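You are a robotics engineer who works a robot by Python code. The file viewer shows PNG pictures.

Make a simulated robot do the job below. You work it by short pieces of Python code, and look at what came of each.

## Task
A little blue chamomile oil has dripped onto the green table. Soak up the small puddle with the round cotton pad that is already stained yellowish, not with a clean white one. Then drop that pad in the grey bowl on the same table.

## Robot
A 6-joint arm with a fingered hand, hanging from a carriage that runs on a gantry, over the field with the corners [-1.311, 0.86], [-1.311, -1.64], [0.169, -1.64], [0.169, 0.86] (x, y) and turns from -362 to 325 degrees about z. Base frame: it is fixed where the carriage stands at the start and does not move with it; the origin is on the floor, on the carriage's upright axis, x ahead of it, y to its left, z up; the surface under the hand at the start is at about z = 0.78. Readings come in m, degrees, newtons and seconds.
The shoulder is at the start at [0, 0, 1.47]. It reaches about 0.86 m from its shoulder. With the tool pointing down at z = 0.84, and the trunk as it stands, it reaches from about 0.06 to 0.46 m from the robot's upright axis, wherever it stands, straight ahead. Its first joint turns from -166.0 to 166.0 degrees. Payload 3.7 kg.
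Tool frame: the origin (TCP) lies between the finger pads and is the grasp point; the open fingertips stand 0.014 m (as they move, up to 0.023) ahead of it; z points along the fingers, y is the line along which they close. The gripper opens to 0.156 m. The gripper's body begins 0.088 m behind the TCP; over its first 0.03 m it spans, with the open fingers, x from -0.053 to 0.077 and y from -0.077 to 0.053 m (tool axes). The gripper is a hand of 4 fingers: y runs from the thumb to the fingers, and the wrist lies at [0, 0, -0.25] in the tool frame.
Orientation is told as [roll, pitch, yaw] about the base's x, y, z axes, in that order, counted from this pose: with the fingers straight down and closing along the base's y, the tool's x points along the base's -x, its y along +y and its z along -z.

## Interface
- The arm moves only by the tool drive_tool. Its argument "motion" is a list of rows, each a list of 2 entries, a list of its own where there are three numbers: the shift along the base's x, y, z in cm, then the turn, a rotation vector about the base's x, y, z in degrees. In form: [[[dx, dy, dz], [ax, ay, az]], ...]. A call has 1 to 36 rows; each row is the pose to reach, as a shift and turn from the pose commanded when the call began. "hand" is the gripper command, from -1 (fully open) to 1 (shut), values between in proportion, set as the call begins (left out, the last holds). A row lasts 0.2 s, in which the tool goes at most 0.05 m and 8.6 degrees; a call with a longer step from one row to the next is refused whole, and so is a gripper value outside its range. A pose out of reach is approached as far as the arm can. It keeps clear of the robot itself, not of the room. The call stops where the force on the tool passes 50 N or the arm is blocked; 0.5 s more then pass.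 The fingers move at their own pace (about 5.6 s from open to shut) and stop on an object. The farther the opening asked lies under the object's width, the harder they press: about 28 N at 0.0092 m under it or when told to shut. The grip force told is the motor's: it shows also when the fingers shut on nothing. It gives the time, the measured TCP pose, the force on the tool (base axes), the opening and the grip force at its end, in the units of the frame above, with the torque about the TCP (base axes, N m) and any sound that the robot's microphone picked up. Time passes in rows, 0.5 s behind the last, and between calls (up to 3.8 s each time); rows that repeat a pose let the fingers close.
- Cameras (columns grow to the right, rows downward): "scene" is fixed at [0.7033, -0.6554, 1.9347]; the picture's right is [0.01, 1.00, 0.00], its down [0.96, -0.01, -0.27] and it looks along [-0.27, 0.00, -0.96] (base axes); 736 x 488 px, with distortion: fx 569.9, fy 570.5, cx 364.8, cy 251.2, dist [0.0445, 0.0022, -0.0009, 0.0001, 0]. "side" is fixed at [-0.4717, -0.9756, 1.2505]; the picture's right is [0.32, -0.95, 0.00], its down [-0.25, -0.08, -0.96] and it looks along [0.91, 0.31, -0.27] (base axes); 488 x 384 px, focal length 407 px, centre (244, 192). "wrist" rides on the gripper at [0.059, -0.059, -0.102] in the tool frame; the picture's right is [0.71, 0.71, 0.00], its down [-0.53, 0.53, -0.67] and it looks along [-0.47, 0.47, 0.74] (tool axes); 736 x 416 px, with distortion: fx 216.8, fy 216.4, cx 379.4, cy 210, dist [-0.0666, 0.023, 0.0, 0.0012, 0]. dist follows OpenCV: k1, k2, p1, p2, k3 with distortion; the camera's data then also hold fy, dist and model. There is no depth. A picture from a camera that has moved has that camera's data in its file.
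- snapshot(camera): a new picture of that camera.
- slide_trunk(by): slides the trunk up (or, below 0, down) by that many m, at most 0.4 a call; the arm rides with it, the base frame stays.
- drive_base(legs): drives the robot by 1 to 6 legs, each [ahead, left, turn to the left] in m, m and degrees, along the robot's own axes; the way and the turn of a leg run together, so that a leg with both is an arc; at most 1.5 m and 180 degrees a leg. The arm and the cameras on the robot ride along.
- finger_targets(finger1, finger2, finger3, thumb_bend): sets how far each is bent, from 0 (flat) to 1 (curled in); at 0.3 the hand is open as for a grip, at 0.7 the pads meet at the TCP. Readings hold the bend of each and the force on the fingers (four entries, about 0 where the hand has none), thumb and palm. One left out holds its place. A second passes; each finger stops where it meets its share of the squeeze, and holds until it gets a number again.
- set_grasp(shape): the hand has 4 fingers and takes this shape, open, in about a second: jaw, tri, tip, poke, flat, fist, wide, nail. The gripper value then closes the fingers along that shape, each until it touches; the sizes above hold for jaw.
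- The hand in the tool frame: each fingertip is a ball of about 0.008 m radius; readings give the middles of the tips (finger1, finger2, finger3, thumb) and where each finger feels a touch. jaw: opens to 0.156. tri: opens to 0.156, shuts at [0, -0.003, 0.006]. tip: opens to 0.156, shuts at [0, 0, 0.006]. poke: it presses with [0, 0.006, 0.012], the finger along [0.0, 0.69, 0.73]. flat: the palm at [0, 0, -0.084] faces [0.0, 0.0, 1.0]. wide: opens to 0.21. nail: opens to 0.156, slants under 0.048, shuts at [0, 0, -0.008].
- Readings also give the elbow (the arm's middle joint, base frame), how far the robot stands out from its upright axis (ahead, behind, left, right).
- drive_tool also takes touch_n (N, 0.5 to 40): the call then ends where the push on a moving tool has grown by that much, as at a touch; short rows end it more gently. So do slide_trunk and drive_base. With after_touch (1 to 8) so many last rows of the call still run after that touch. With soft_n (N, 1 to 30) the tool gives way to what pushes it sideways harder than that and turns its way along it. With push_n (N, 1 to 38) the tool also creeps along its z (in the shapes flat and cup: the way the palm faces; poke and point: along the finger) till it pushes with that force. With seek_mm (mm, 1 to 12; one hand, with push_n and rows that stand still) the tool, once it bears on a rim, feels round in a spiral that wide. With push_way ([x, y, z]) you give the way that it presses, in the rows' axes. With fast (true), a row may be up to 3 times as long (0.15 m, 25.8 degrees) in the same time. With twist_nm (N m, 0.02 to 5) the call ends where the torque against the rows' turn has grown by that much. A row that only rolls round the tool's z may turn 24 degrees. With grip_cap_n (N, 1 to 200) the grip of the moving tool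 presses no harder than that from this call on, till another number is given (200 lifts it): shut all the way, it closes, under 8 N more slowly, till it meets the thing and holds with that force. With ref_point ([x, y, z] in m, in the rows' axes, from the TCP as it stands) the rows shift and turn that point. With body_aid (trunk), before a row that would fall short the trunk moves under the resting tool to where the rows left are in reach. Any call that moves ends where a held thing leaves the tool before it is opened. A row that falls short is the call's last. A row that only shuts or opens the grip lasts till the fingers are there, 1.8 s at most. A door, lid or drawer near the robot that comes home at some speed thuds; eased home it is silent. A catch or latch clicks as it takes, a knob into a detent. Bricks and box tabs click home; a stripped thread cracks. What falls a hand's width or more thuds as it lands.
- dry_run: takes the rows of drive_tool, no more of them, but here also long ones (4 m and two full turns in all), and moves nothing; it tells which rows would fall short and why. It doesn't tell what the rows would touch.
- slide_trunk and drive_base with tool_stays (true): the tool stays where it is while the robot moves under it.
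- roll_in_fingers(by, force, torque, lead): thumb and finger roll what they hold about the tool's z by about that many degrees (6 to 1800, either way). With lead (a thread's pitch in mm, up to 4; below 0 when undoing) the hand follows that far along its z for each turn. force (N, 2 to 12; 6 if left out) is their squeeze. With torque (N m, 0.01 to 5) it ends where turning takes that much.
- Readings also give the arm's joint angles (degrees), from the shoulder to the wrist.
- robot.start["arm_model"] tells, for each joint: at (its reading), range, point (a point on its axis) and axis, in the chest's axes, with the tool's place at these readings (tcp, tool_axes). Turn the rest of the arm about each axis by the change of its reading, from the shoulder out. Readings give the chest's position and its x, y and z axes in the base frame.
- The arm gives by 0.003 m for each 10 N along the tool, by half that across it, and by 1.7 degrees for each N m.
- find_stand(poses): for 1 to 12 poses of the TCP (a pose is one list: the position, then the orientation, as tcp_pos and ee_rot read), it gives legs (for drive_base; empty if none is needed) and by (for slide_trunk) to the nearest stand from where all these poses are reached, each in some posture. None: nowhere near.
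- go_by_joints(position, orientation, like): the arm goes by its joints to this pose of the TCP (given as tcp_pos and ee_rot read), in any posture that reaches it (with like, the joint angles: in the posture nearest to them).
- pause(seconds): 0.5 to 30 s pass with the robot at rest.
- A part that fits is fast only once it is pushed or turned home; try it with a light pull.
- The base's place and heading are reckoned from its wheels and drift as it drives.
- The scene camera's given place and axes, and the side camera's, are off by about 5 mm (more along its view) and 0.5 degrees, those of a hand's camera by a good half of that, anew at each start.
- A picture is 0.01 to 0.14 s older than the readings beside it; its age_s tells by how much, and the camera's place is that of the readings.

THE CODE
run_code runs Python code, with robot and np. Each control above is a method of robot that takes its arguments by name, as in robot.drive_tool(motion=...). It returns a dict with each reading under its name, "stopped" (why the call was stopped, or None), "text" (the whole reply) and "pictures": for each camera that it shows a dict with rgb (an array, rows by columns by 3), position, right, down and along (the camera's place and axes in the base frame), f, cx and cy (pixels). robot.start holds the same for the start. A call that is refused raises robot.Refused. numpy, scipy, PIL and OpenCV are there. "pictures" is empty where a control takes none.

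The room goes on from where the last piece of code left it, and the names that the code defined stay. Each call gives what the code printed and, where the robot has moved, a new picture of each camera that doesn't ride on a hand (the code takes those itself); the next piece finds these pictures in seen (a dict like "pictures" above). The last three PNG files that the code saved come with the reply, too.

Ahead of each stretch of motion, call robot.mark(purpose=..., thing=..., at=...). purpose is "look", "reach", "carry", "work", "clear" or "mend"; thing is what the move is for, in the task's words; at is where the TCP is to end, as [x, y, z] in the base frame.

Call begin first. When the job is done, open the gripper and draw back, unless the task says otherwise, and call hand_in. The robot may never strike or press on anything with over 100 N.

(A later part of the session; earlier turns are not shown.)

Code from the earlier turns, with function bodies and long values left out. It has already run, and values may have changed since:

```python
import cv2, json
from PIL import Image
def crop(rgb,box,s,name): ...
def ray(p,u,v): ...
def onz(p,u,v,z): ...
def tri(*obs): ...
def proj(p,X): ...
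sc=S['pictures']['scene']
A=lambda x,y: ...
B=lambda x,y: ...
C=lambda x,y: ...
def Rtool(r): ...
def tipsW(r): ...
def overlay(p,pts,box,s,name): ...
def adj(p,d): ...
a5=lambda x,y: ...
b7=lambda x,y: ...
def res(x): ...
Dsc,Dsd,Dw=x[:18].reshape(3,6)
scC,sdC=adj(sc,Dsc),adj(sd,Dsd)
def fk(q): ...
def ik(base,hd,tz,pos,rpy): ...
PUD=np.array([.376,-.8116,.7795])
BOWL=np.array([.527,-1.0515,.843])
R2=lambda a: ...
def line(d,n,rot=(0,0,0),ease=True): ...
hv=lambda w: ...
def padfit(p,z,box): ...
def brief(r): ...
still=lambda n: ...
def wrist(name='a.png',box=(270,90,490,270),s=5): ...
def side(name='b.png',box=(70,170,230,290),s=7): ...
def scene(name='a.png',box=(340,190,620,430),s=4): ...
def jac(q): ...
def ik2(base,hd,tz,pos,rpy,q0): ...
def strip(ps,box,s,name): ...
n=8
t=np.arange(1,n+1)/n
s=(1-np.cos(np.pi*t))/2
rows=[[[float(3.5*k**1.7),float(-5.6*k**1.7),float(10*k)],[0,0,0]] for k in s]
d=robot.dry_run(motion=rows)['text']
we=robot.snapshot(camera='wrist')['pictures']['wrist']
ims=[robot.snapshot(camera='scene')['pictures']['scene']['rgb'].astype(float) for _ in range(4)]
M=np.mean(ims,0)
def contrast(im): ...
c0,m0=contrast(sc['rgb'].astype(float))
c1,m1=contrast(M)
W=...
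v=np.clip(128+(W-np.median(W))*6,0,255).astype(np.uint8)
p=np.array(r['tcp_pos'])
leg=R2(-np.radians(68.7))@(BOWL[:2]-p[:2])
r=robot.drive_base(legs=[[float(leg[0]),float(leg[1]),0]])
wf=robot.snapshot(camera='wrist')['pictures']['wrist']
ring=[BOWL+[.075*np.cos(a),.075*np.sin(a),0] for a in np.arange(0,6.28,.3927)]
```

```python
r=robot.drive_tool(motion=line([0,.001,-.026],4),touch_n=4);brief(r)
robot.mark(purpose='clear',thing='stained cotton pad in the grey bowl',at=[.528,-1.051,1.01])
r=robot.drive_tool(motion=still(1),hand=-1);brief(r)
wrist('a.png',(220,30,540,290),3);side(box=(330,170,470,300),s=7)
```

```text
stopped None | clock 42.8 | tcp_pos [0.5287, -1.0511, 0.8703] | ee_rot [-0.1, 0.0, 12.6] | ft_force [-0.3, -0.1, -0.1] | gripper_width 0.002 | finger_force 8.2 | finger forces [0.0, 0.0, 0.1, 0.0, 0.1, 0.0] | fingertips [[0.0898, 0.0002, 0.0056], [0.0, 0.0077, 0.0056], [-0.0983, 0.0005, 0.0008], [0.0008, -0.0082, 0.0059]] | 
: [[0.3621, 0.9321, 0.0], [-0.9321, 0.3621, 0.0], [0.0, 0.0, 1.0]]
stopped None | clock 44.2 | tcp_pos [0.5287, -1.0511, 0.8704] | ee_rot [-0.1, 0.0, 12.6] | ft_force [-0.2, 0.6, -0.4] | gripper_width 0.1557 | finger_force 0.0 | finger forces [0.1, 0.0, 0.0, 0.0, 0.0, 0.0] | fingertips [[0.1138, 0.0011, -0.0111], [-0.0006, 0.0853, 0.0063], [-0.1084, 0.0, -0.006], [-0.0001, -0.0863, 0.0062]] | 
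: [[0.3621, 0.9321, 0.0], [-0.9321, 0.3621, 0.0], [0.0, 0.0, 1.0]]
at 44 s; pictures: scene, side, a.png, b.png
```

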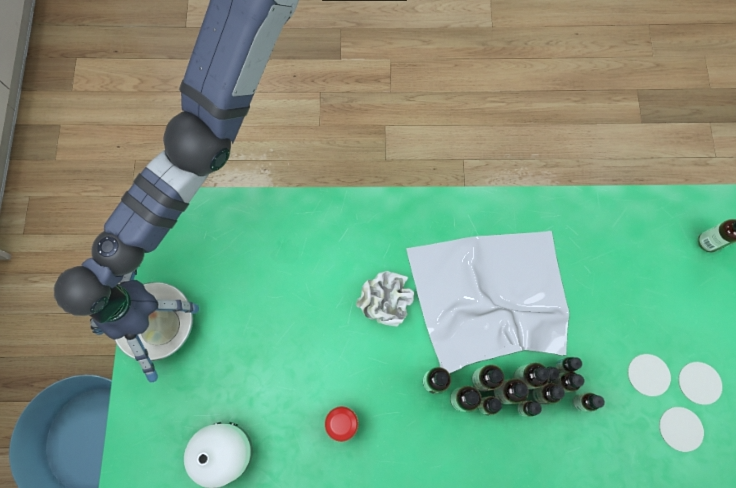

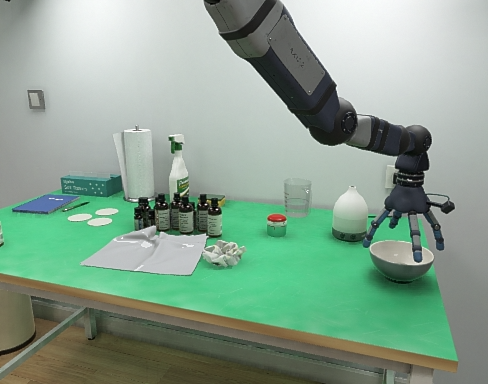

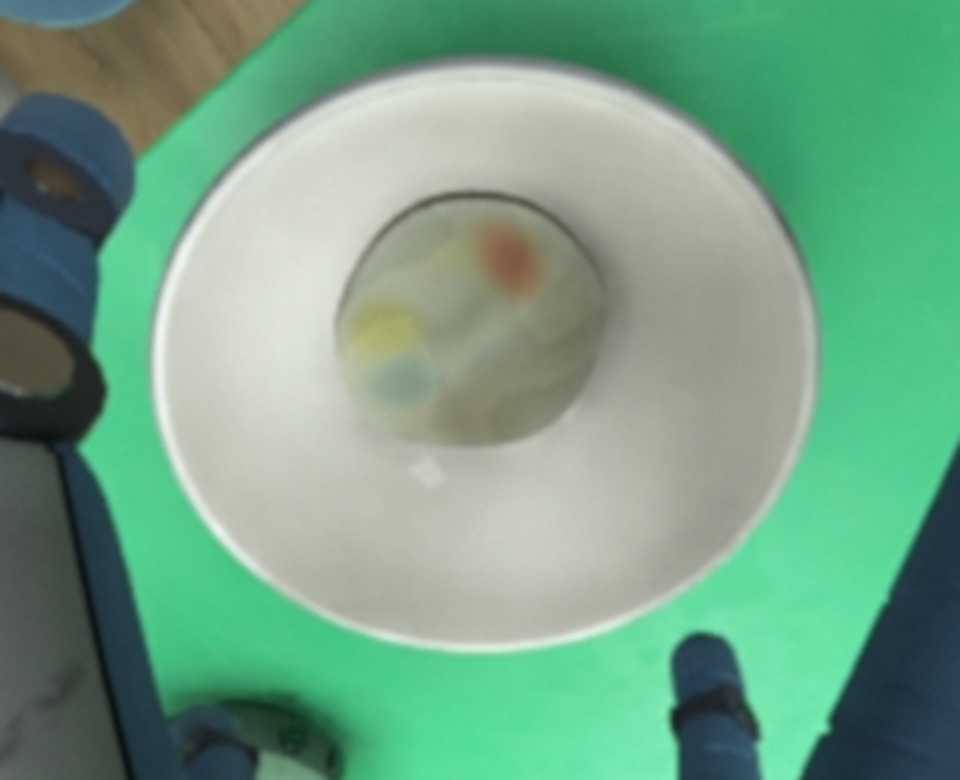

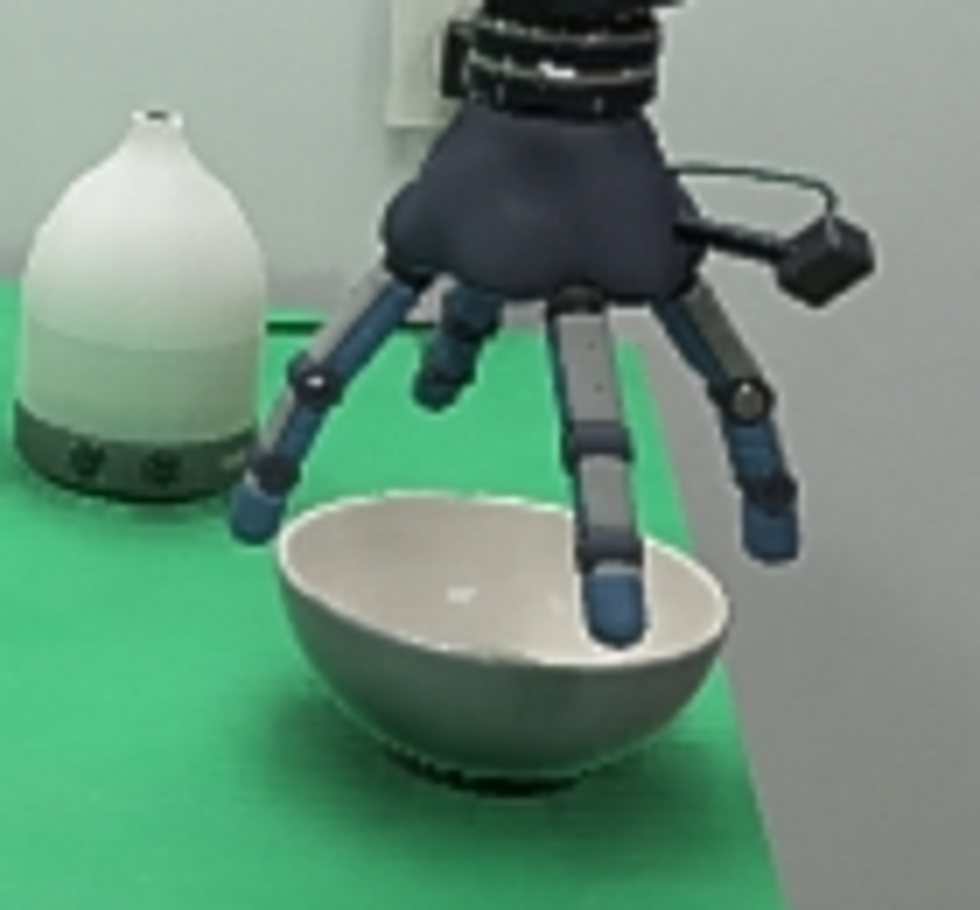

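```python
r=robot.slide_trunk(by=.14);brief(r)
pf=scene('a.png',(90,200,340,400),5)
def sheet(rgb):
    im=rgb.astype(int);m=(im[...,2]>im[...,1]-2)&(im[...,0]>130);m[:195]=0;m[380:]=0;m[:,:396]=0;m[:,600:]=0;m[268:330,:408]=0
    m=cv2.morphologyEx(m.astype(np.uint8),cv2.MORPH_OPEN,np.ones((3,3)))
    c=max(cv2.findContours(m,cv2.RETR_EXTERNAL,cv2.CHAIN_APPROX_NONE)[0],key=cv2.contourArea);M=cv2.moments(c)
    return onz(scC,M['m10']/M['m00'],M['m01']/M['m00'],.781),M['m00']
print(sheet(sc['rgb']),sheet(pf['rgb']))
k0=np.array([[.3662,-.5765],[.3007,-.2743],[.55,-.2055]])
k1=np.array([tri((scC,*A(*a)[1:]),(sdC,70+b[0]/7-.5,170+b[1]/7-.5))[0] for a,b in [((267,233),(853,738)),((847,165),(72,662))]]+[onz(scC,*A(904,660)[1:],.781)])
print(k1,np.linalg.norm(k1[:,:2]-k0,axis=1))
a=k0-k0.mean(0);b=k1[:,:2]-k1[:,:2].mean(0);print('turn',np.degrees(np.arctan2((a[:,0]*b[:,1]-a[:,1]*b[:,0]).sum(),(a*b).sum())))
crop(((sc['rgb'].astype(int)+pf['rgb'])//2).astype(np.uint8),(90,180,736,488),2,'b.png')
```

```text
stopped None | clock 46.5 | tcp_pos [0.529, -1.051, 1.0093] | ee_rot [-0.1, 0.0, 12.7] | ft_force [0.5, -0.1, 0.3] | gripper_width 0.1558 | finger_force 0.1 | finger forces [0.0, 0.0, 0.0, 0.0, 0.0, 0.0] | fingertips [[0.1138, 0.0011, -0.0111], [0.0009, 0.0859, 0.0059], [-0.1084, 0.0, -0.006], [-0.0001, -0.0863, 0.0062]] | 
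: [[0.3621, 0.9321, 0.0], [-0.9321, 0.3621, 0.0], [0.0, 0.0, 1.0]]
(array([ 0.4713, -0.3929,  0.781 ]), 18901.5) (array([ 0.4724, -0.3873,  0.781 ]), 16641.5)
[[ 0.3675 -0.5586  0.7802]
 [ 0.3324 -0.2515  0.78  ]
 [ 0.5897 -0.2477  0.781 ]] [0.018  0.0391 0.0579]
turn -9.276310179863742
at 46 s; pictures: scene, side, a.png, b.png
```

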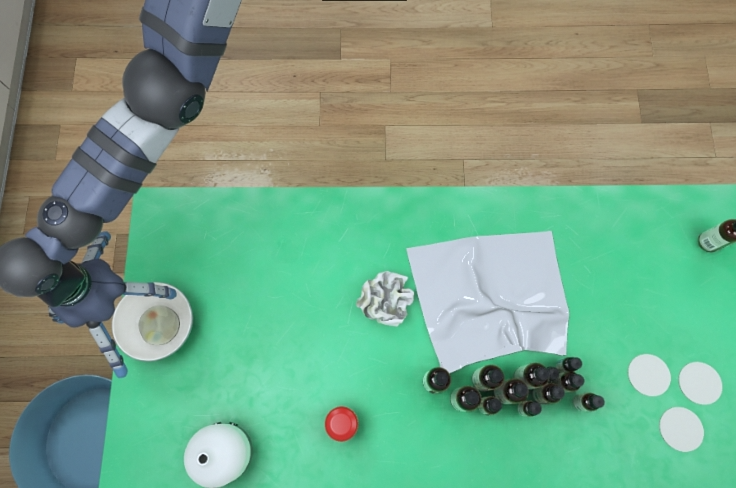

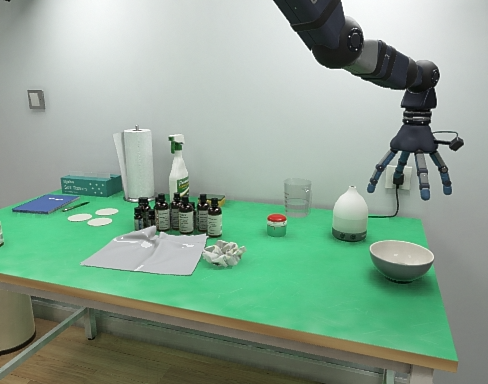

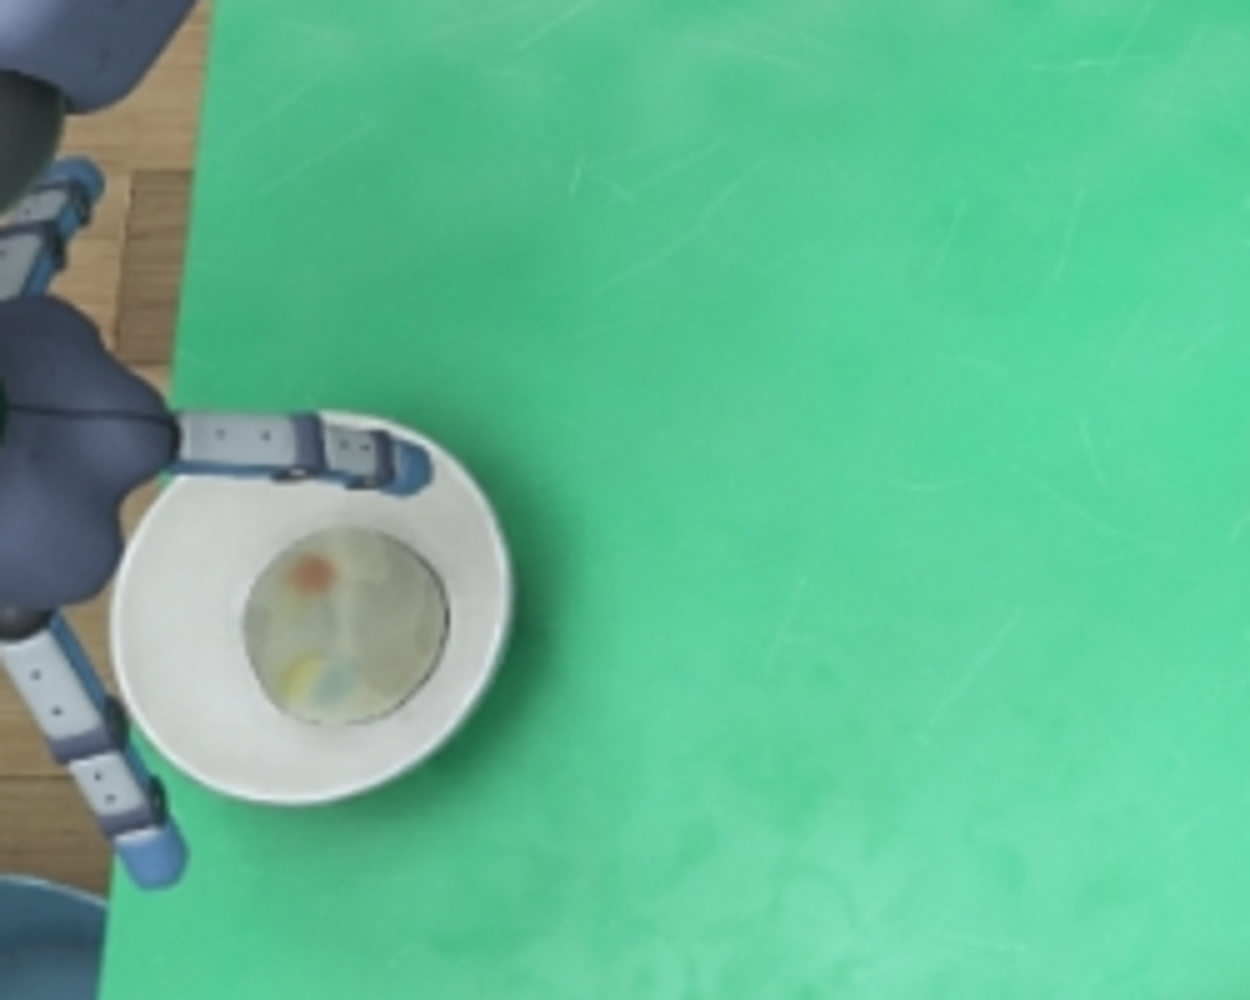

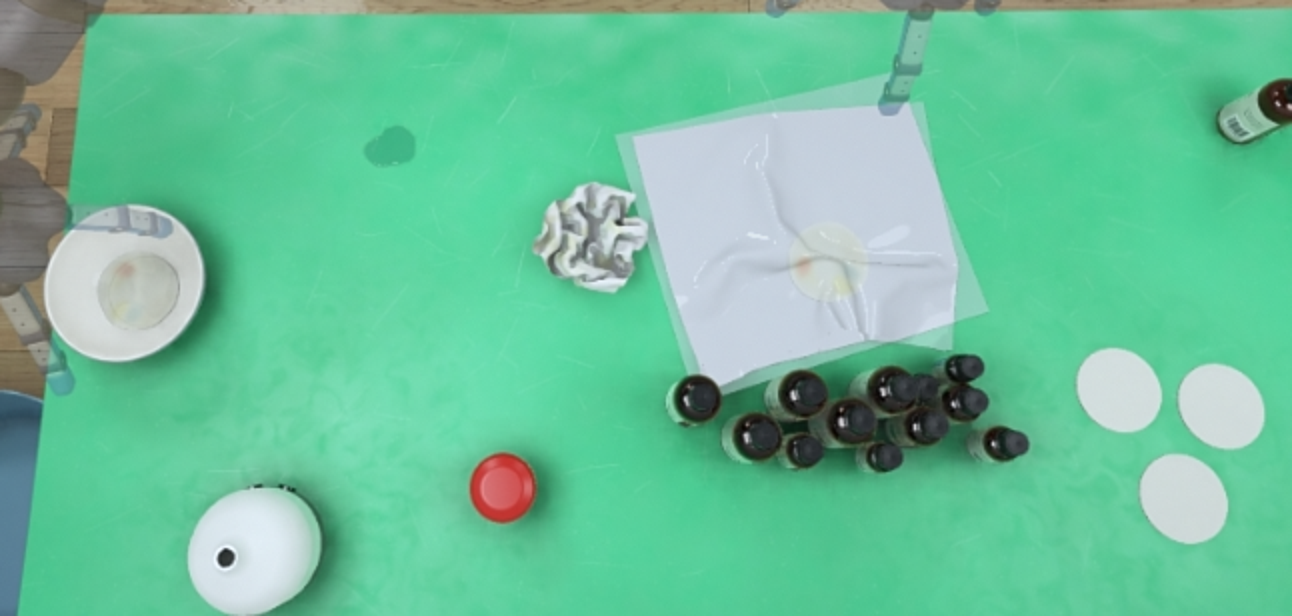

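Request:
hand_in()

```text
Handed in.
```

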